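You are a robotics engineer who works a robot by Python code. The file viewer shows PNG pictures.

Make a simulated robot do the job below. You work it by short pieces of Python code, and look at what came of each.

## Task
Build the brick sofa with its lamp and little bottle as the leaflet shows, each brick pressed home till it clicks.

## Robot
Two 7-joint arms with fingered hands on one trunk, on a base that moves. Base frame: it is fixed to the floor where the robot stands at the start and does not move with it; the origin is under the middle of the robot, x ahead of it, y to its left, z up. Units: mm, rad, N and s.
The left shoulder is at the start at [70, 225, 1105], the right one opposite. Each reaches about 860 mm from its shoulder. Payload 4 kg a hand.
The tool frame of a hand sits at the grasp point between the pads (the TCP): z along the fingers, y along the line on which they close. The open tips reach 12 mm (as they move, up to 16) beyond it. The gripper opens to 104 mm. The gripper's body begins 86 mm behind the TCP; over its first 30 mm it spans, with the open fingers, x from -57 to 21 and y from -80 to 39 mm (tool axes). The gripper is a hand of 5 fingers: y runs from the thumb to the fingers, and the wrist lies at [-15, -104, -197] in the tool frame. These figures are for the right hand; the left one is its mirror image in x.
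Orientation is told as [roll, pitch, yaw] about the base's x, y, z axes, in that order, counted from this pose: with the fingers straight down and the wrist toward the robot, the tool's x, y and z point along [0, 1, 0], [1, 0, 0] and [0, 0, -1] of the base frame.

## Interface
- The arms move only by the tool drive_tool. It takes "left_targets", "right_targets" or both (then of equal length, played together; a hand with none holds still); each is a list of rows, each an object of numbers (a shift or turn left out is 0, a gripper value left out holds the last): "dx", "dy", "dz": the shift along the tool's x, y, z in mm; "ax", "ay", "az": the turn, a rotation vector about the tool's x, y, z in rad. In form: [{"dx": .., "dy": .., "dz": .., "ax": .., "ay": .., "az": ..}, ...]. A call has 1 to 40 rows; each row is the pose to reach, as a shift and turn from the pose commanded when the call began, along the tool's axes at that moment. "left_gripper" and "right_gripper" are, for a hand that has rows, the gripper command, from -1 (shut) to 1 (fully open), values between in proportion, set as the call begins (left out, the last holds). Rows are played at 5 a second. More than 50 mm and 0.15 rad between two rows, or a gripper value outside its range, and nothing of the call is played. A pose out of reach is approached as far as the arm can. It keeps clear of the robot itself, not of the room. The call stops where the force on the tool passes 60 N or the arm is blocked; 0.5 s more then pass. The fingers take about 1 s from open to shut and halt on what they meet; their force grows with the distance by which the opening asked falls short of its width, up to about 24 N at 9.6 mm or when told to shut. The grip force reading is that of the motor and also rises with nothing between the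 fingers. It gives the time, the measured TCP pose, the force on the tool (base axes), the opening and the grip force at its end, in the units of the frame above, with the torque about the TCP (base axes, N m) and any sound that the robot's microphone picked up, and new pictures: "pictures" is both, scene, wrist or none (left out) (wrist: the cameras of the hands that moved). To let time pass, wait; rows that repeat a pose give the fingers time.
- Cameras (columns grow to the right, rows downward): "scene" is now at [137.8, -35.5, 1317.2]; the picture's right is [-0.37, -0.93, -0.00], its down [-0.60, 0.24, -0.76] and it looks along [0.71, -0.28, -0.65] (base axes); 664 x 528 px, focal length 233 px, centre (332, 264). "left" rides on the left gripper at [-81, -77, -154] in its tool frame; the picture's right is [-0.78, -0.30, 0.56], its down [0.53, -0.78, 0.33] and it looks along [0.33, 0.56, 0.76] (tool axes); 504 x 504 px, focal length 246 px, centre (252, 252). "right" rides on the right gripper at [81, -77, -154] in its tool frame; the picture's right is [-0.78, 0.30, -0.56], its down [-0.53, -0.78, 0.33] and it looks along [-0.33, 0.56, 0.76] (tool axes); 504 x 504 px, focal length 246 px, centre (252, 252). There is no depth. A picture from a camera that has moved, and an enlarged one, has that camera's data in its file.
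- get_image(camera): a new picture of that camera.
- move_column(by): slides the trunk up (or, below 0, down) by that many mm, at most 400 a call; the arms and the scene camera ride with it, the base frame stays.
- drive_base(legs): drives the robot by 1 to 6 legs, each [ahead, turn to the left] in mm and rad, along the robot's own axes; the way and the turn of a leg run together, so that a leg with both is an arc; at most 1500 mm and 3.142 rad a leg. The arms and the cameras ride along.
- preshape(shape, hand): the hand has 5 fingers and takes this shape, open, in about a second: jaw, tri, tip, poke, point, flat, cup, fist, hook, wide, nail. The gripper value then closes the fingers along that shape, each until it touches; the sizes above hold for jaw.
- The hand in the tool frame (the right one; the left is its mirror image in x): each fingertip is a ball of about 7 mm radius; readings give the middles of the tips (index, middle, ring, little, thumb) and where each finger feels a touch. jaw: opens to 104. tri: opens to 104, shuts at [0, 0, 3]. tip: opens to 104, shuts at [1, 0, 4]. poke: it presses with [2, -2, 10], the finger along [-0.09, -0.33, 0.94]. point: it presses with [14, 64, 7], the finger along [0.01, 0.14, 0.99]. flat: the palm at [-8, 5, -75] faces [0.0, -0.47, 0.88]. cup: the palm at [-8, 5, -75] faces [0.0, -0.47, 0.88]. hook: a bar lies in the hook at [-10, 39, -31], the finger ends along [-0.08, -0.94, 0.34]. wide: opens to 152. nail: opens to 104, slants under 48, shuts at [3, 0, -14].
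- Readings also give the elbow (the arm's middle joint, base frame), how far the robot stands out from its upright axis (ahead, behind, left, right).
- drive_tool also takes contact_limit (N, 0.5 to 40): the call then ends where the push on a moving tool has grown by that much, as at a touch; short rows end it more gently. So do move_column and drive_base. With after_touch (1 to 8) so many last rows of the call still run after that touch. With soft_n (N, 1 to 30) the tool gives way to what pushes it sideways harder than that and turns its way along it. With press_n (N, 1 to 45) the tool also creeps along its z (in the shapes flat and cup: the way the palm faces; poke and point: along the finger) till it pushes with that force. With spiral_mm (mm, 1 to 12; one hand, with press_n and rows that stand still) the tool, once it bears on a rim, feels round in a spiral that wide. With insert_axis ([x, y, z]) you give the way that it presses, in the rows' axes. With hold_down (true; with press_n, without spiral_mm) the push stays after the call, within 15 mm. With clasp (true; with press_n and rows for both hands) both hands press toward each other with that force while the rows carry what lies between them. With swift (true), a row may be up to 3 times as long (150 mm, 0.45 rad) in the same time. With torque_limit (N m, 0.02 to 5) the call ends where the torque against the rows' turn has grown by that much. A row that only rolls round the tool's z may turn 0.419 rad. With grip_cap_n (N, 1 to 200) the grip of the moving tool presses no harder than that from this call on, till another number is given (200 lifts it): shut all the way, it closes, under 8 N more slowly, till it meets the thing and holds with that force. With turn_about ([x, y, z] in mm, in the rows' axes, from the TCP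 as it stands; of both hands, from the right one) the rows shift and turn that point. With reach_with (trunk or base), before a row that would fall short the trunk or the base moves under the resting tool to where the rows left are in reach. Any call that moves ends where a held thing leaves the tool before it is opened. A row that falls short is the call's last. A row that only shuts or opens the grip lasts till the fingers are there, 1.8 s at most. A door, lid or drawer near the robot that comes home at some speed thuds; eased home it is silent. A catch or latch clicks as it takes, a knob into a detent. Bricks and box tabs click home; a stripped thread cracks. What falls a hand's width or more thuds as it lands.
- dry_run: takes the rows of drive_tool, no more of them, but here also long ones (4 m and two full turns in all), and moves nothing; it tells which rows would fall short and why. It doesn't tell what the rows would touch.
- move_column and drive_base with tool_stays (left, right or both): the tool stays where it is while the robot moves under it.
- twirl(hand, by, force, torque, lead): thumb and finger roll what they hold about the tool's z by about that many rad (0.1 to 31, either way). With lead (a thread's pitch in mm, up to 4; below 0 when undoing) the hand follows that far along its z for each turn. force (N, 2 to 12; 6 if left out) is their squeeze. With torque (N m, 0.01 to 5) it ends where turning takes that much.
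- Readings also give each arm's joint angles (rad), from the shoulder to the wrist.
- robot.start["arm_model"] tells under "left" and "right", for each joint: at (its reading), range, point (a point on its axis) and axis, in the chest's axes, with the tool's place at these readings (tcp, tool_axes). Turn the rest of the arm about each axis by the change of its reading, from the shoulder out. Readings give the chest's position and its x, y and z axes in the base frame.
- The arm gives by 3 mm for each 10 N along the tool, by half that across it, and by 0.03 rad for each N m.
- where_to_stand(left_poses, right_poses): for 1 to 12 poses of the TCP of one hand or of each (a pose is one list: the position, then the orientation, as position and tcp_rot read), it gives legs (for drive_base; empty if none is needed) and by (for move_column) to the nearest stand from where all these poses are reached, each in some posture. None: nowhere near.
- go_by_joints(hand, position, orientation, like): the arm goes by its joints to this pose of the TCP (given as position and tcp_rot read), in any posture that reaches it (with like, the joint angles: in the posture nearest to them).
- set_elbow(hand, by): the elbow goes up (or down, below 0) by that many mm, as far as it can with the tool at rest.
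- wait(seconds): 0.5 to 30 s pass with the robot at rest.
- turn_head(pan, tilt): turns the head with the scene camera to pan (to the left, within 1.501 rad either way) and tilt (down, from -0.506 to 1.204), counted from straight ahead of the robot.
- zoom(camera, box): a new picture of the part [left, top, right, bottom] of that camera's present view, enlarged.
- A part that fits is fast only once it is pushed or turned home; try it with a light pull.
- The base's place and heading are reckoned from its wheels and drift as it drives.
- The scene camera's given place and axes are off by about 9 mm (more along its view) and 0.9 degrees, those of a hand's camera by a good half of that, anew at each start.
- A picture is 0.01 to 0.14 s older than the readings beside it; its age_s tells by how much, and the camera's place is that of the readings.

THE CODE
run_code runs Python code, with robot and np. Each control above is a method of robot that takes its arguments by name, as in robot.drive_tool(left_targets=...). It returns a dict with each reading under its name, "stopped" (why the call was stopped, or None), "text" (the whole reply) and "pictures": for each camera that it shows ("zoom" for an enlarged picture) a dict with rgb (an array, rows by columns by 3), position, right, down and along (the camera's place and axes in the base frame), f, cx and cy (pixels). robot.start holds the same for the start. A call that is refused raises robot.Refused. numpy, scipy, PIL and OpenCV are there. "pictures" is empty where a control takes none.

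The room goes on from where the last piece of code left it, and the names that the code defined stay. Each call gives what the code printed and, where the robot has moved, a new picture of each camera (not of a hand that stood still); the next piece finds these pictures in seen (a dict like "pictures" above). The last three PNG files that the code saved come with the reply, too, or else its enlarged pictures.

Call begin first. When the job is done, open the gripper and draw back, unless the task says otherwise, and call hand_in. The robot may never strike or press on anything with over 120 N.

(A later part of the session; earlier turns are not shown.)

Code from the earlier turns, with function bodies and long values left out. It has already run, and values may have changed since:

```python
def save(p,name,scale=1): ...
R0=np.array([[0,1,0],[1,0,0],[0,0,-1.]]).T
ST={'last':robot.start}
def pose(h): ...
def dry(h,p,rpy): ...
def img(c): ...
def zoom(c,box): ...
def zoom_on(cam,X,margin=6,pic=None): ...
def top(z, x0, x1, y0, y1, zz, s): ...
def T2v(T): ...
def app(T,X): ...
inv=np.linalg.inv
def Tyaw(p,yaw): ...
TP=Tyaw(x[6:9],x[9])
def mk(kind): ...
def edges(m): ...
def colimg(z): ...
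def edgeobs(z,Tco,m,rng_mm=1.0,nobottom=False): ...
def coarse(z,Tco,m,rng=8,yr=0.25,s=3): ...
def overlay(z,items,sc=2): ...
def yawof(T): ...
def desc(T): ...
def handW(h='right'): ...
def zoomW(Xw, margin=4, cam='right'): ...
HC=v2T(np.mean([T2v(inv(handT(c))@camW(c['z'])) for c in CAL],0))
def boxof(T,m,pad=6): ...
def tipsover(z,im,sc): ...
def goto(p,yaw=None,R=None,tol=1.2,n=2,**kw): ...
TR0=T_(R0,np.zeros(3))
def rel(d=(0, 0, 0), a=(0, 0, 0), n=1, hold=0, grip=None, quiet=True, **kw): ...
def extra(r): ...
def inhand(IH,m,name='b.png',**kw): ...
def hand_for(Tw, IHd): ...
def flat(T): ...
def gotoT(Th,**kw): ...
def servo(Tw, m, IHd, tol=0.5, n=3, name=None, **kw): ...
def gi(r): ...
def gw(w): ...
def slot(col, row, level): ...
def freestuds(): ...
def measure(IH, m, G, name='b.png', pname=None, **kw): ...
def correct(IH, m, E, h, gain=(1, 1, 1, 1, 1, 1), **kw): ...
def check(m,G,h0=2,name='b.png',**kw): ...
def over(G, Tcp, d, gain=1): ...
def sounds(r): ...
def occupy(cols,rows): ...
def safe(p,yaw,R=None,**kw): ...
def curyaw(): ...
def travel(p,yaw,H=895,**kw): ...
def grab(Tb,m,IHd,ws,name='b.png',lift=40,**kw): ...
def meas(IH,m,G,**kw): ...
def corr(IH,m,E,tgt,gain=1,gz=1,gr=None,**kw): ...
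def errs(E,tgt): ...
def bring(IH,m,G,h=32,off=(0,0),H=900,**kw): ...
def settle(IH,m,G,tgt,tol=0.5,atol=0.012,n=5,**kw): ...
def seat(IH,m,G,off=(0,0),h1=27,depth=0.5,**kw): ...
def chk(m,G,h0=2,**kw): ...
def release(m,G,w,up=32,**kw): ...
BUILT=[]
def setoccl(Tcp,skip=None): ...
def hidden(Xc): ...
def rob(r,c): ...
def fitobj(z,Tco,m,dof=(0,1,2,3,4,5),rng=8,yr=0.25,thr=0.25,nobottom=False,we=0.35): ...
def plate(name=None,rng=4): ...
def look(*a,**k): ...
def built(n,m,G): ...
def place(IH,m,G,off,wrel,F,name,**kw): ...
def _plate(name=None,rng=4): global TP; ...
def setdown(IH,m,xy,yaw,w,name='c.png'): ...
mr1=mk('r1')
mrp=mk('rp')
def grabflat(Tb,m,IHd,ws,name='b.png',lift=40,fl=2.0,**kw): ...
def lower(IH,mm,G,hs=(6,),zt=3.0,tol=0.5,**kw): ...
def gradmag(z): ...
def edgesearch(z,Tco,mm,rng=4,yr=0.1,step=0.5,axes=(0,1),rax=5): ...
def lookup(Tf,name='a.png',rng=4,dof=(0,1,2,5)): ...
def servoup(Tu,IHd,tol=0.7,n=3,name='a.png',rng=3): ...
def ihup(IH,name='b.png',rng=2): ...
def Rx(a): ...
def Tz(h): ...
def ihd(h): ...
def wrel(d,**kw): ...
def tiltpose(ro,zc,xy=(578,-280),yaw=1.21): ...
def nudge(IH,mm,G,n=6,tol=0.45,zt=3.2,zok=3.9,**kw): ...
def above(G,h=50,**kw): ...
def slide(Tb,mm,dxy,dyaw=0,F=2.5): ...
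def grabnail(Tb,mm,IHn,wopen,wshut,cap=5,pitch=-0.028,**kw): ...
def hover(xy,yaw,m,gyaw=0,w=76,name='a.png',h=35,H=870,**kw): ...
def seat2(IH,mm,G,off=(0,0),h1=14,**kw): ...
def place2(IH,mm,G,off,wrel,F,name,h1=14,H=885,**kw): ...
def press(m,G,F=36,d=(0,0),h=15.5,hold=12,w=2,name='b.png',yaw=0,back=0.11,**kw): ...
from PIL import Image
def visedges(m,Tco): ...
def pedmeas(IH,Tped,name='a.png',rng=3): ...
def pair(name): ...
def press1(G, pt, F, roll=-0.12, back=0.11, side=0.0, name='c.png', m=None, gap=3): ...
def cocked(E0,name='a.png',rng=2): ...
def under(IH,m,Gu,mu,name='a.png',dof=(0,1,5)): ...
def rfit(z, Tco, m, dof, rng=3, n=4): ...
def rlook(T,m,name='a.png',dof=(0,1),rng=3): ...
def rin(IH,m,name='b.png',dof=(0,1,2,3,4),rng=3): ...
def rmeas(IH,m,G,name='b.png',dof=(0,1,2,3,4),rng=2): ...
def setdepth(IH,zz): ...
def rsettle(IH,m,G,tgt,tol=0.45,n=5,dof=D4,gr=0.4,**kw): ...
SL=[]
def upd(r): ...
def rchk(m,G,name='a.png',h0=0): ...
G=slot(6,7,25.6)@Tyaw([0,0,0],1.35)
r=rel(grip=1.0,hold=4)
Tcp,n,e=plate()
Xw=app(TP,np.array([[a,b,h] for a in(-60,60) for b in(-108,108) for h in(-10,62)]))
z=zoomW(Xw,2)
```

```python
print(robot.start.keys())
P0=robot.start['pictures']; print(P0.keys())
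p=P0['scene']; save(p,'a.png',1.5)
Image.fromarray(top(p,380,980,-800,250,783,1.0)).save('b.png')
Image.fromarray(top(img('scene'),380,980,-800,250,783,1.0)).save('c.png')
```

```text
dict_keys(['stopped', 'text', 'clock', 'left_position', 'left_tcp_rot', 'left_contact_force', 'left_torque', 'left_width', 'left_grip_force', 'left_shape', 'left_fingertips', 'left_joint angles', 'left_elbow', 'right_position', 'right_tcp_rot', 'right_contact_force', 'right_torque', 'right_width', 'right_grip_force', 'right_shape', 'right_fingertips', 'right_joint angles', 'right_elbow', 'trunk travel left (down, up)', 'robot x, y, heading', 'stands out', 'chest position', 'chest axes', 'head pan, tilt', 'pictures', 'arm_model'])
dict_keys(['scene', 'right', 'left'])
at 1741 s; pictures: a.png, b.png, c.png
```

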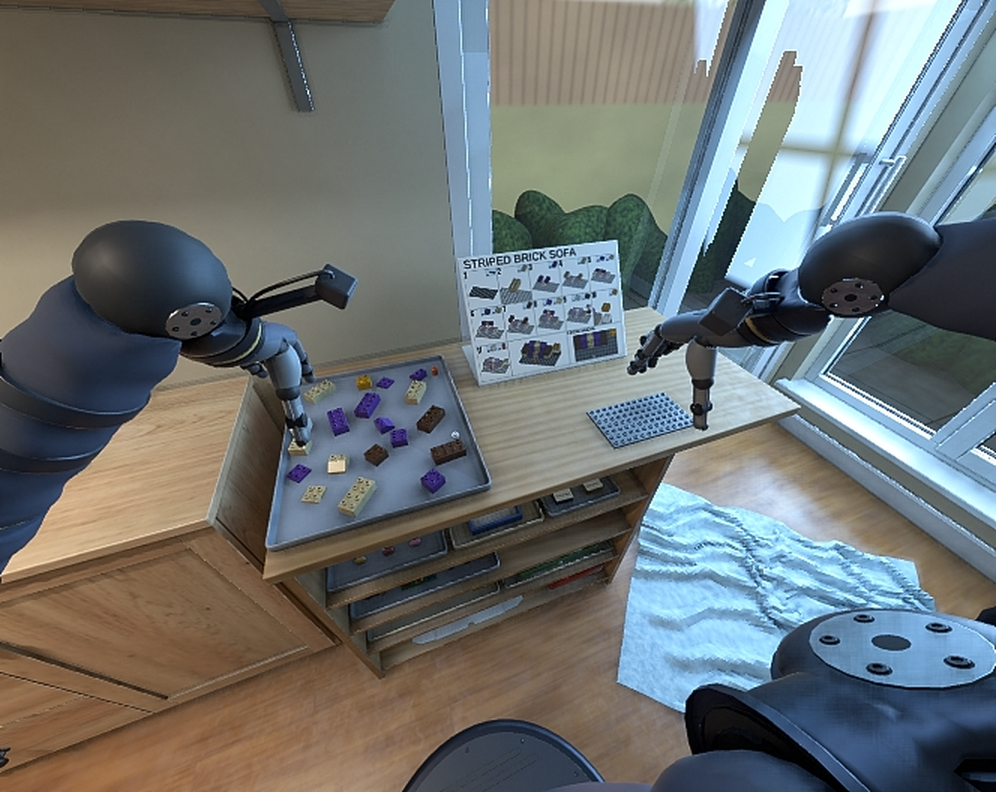

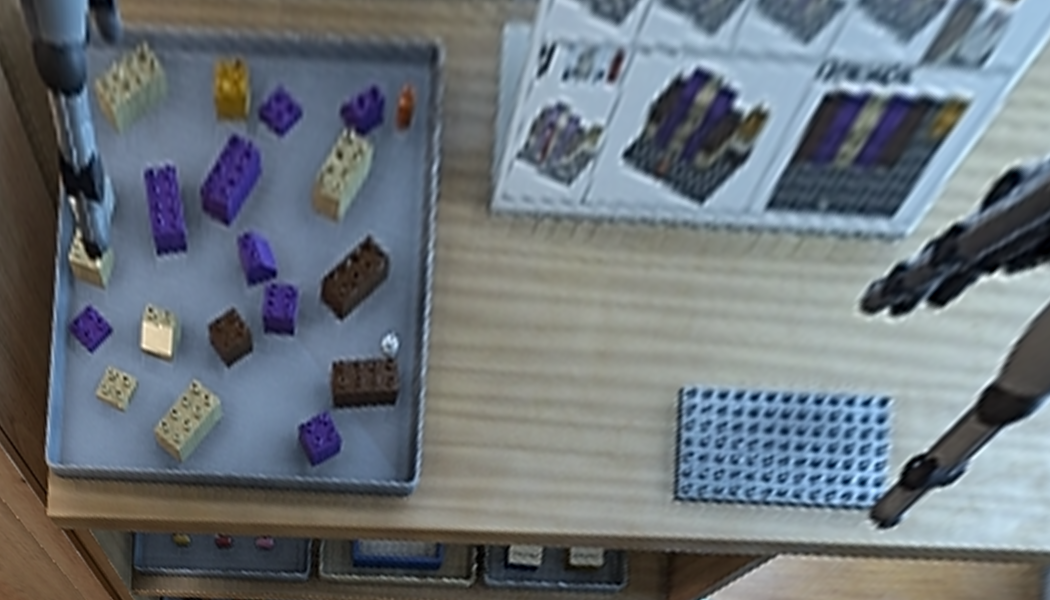

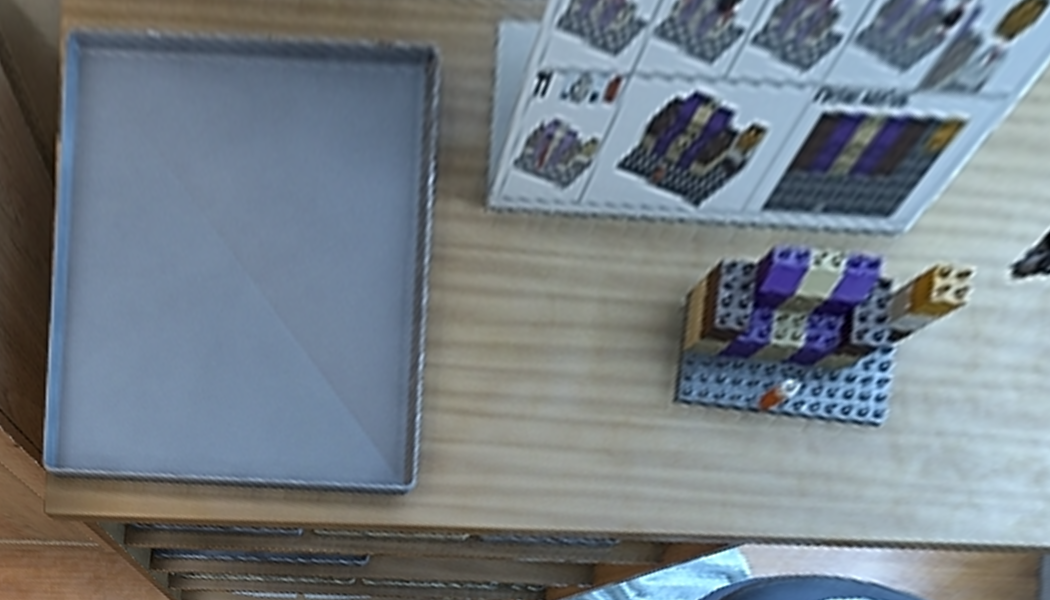

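```python
r=upd(robot.preshape(shape='tri',hand='right')); r=rel(grip=gw(44),hold=4)
G=slot(5.5,1.5,57.6)
safe(np.array([640,-560,905.]),0.1)
above(G,30); print(ST['last']['right_joint angles'])
for h in (10,-6,-17,-17):
    upd(robot.wait(seconds=0.5)); Tcp,n,e=plate(); v=T2v(TR0@HC@Tcp@G@Tz(h))
    r=rel(v[:3],v[3:],n=max(1,int(abs(v[2])/4)),contact_limit=2.5); assert not r['stopped']
upd(robot.wait(seconds=0.5)); Tcp,n,e=plate()
print(app(inv(HC@Tcp@G),np.array(ST['last']['right_fingertips'])[[0,1,4]])+[0,0,23.4])
```

```text
[0.375, 1.904, -0.874, 1.756, 1.555, -0.438, 0.398]
[[ 29.48   8.3    2.33]
 [ 30.14  -8.61   4.1 ]
 [-28.44   0.61   3.83]]
at 1755 s; pictures: scene, right, 3146_zoom.png, 3149_zoom.png, 3152_zoom.png
```

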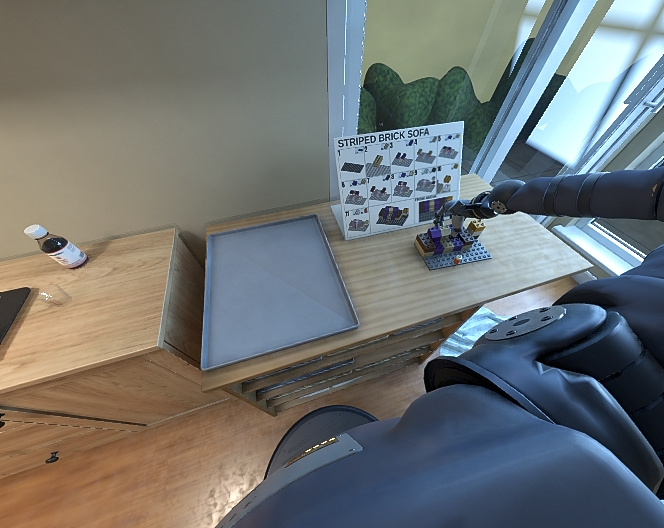

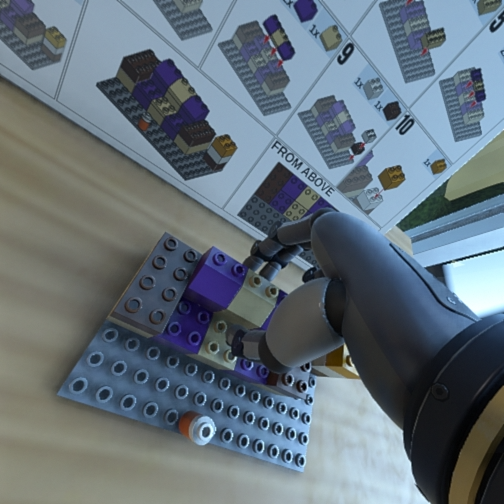

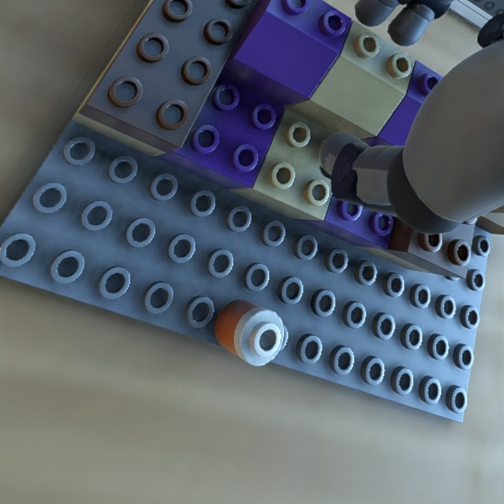

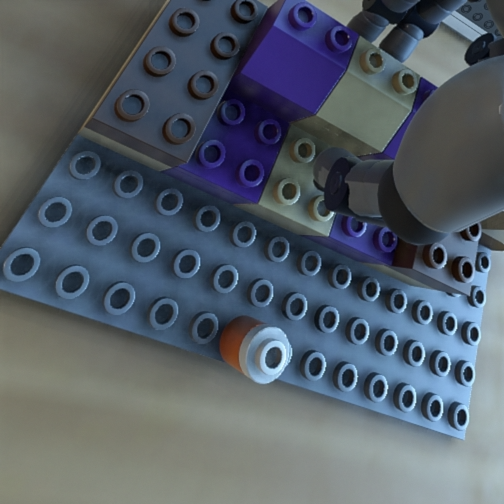

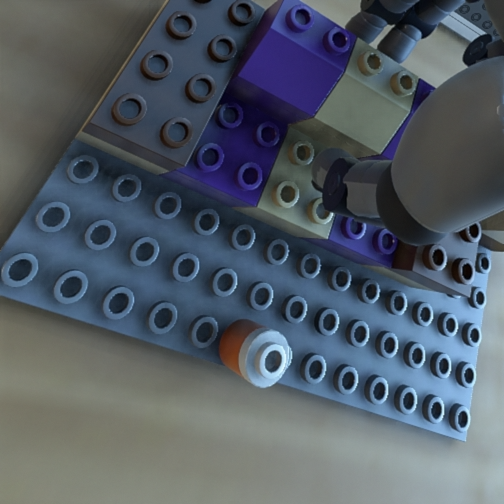

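```python
r=rel((-0.7,0,-1.2))
p0,Ra=pose('right'); d=dry('right',p0+[-80,2,0],[0,0,curyaw()+0.07]); print(d['text'][:200])
assert 'every row is in reach' in d['text']
for w in (33,26): r=rel(grip=gw(w),hold=3)
gi(r)
for i in range(2):
    dd=(handW()[:3,:3]@R0.T).T@np.array([-40,1.5,0]); dd[2]=0
    r=rel(dd,(0,0,0.035),n=14,press_n=1.5); gi(r); print(r['right_position'],r['right_tcp_rot'],r['right_joint angles'])
    assert not r['stopped']
r=rel(grip=gw(44),hold=4); gi(r); r=rel((0,0,45),n=5)
TP=Tyaw(TP[:3,3]+[-80,0,0],yawof(TP)+0.07)
print(SL)
```

```text
every row is in reach
right fingertips at the last pose, as now bent (base frame): [[620.0, -512.0, 826.0], [619.0, -529.0, 827.0], [582.0, -543.0, 885.0], [580.0, -554.0, 892.0], [561.0, -517.0, 827.
w 28.6 g 6.4 F [0.5, 0.8, 1.0] tips [[7.5, 22.2, 4.2], [-9.3, 22.5, 4.2], [-0.8, -21.0, 3.2]] touch [[7.5, 17.0, 4.7], [-9.8, 16.4, 4.2], None, None, [0.0, -15.1, 2.8]] None
w 29.3 g 7.6 F [0.5, -0.2, 0.5] tips [[8.7, 21.7, 4.3], [-8.6, 22.7, 3.8], [0.3, -20.0, 2.2]] touch [[9.2, 17.4, 4.2], [-8.3, 17.0, 4.0], None, None, [-0.6, -14.6, 2.9]] None
[632.5, -518.2, 831.8] [0.001, -0.008, -0.082] [0.337, 1.937, -1.059, 1.834, 1.306, -0.209, 0.616]
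w 26.7 g 4.0 F [1.1, 0.0, 2.9] tips [[7.6, 21.2, 4.0], [-9.0, 21.0, 4.2], [-0.1, -20.4, 3.1]] touch [[8.5, 17.9, 4.7], [-9.0, 17.0, 3.1], None, None, [0.9, -15.2, 2.4]] None
[592.2, -517.1, 831.1] [0.001, -0.006, -0.048] [0.377, 2.025, -1.196, 1.918, 1.248, -0.099, 0.642]
w 43.1 g 0.1 F [-1.1, 0.7, -0.3] tips [[8.9, 28.9, 4.4], [-8.8, 29.4, 4.1], [0.7, -29.5, 2.7]] touch None None
[(1721.8, ['heard: click'])]
at 1769 s; pictures: scene, right
```

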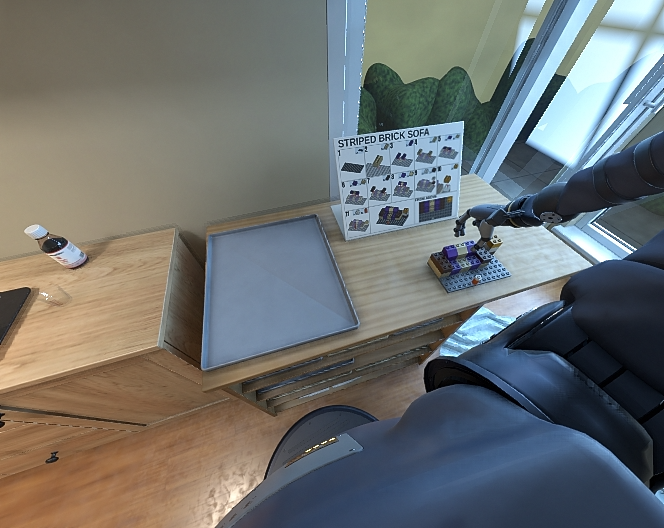

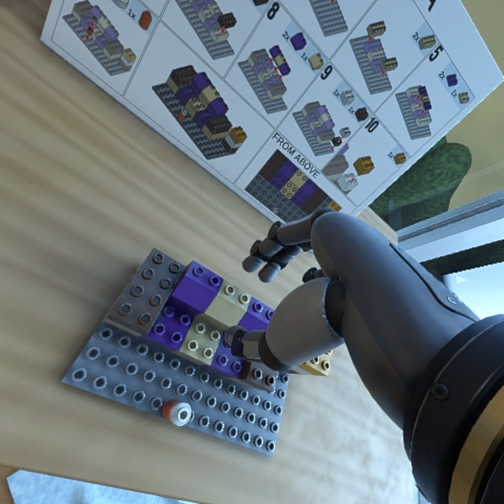

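```python
TP=(handW()@inv(TR0))@Tz(18.2-45)@inv(G); TP=Tyaw([*TP[:2,3],790.3],yawof(TP))
upd(robot.wait(seconds=0.5)); Tcp,n,e=plate(); Tcp,n,e=plate(); print(desc(TP),n,e)
for nm,m,g in BUILT:
    if nm in('psl','tsl'): check(m,g,0,name=None,rng=2,yr=0.02)
save(zoomW(app(TP@G,np.array([[a,b,h] for a in(-40,20) for b in(-52,52) for h in(-30,2)]))),'a.png',1.6)
r=wrel((0,0,40),n=2)
safe(np.array([560,-680,930.]),0.5)
r=upd(robot.preshape(shape='jaw',hand='right')); r=rel(grip=1.0,hold=5); gi(r)
Xw=app(TP,np.array([[a,b,h] for a in(-60,60) for b in(-108,108) for h in(-10,62)]))
save(zoomW(Xw,2),'b.png',2)
save(zoom_on('scene',Xw,6),'c.png',1.4)
```

```text
xyz 551.07 -539.29 791.33 rpy 0.000 0.000 -0.060 38 0.06317332923063113
check xyz 0.55 0.22 -0.66 rpy 0.006 -0.007 0.007 | rings 2/2 rms 0.04 edges 53 med 0.06 | plate 38 0.07
check xyz 2.06 -1.56 -2.53 rpy -0.013 -0.039 -0.000 | rings 2/2 rms 0.01 edges 3 med 0.07 | plate 38 0.08
check xyz 0.60 -0.63 -0.74 rpy -0.026 -0.011 -0.006 | rings 2/2 rms 0.03 edges 56 med 0.07 | plate 38 0.08
w 96.8 g 0.2 F [0.3, 0.5, -0.3] tips [[6.1, 56.9, 2.6], [-10.8, 58.7, 3.3], [0.0, -59.9, 1.1]] touch None None
at 1779 s; pictures: scene, right, a.png, b.png, c.png
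```

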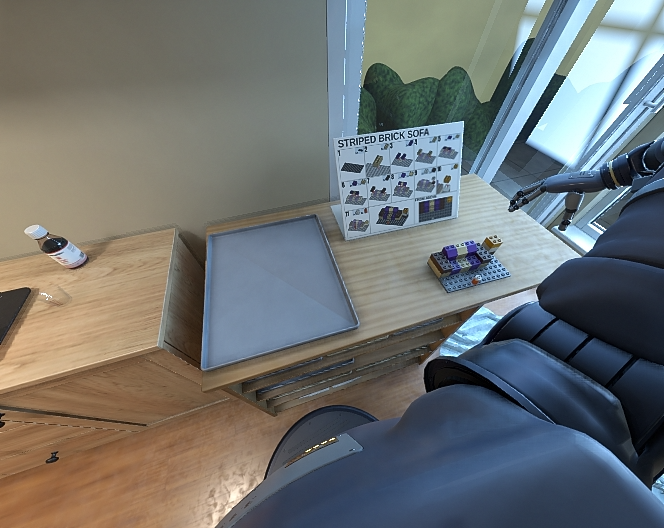

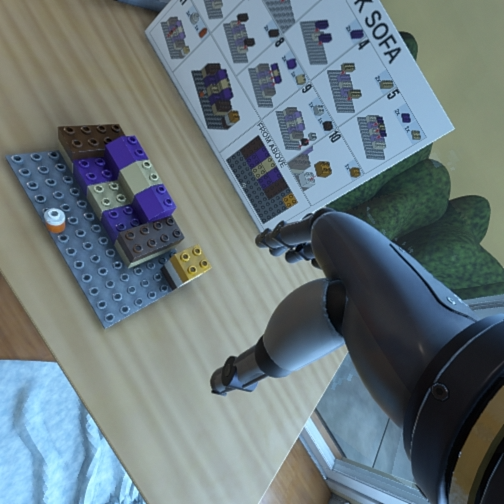

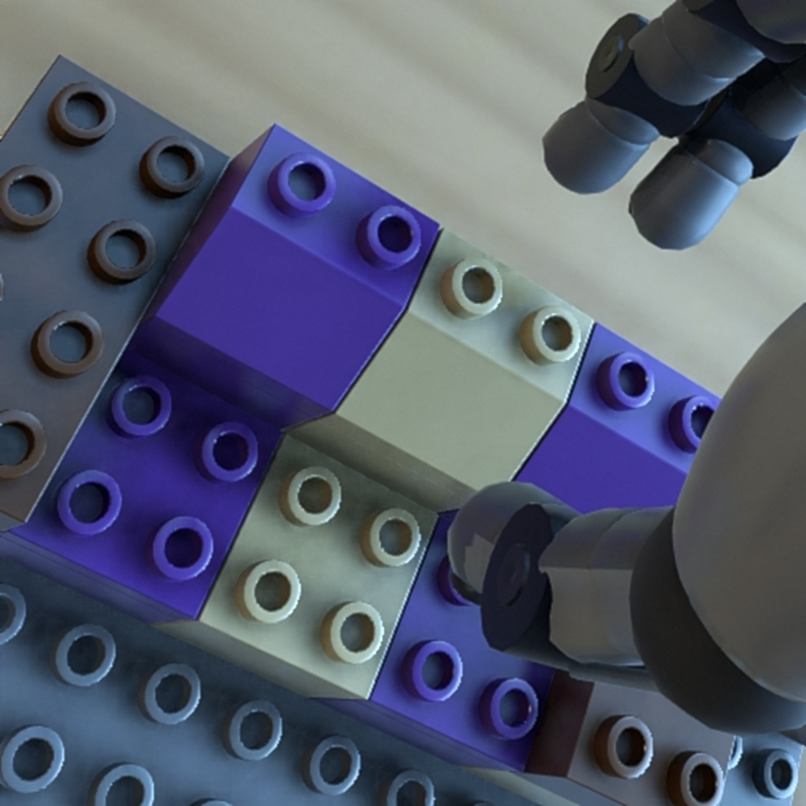

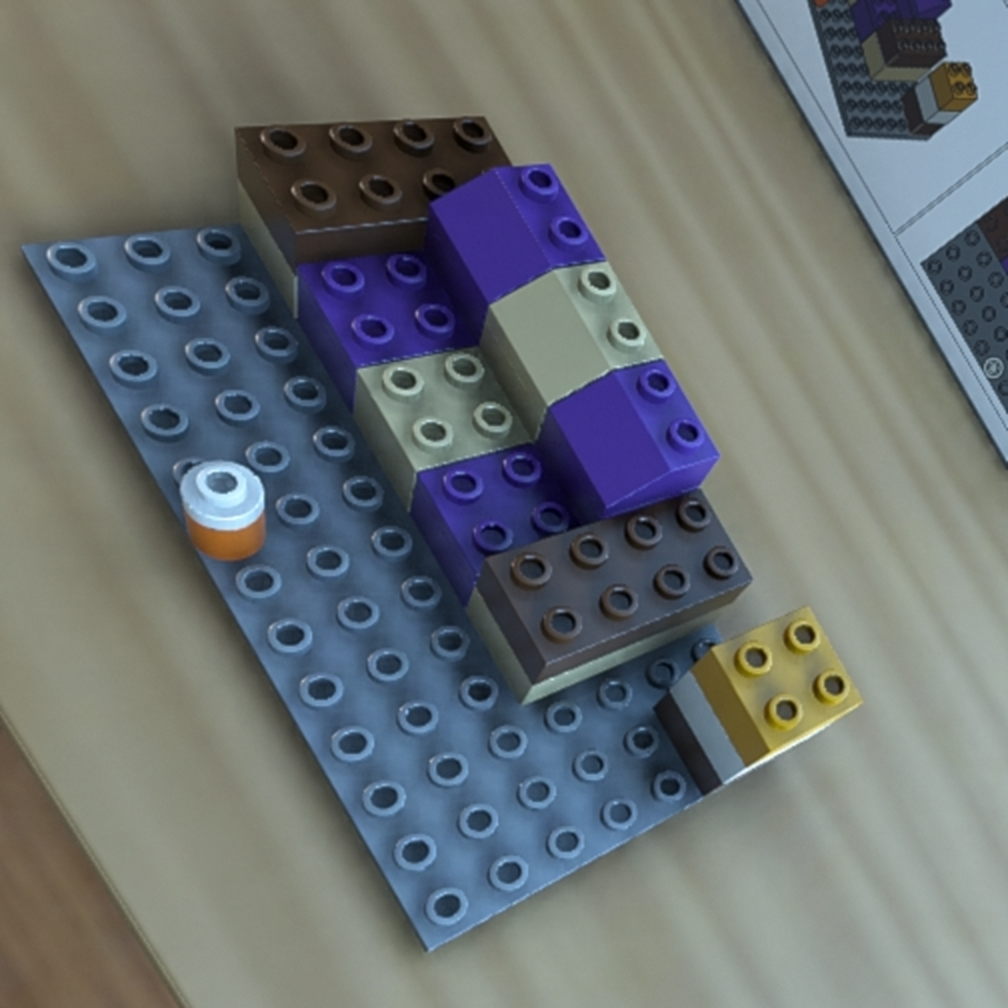

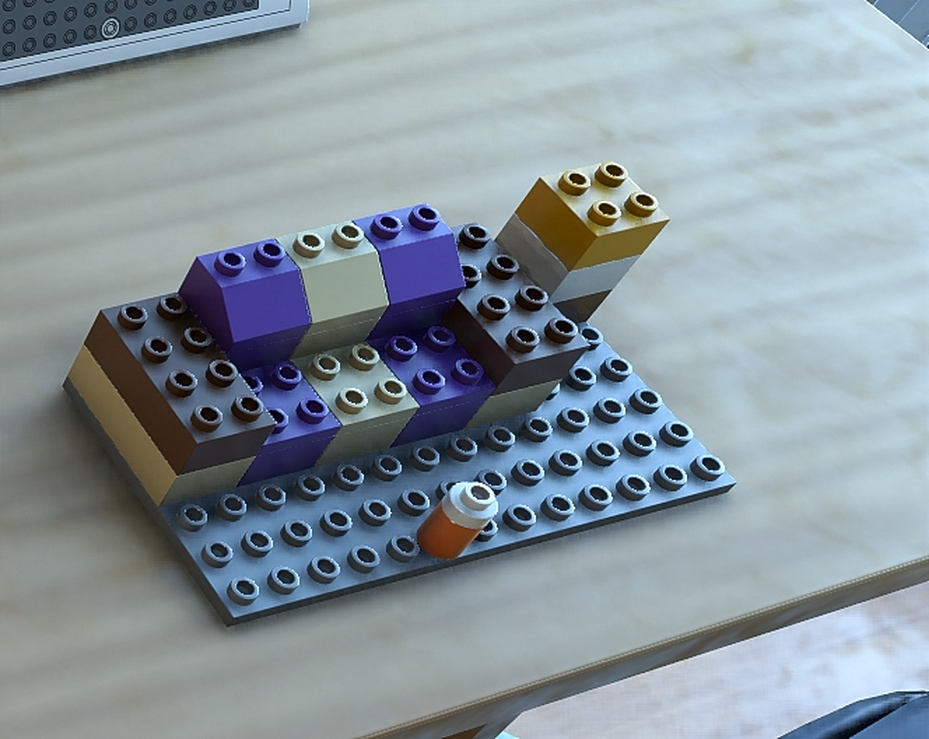

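Request:
hand_in()

```text
Handed in.
```

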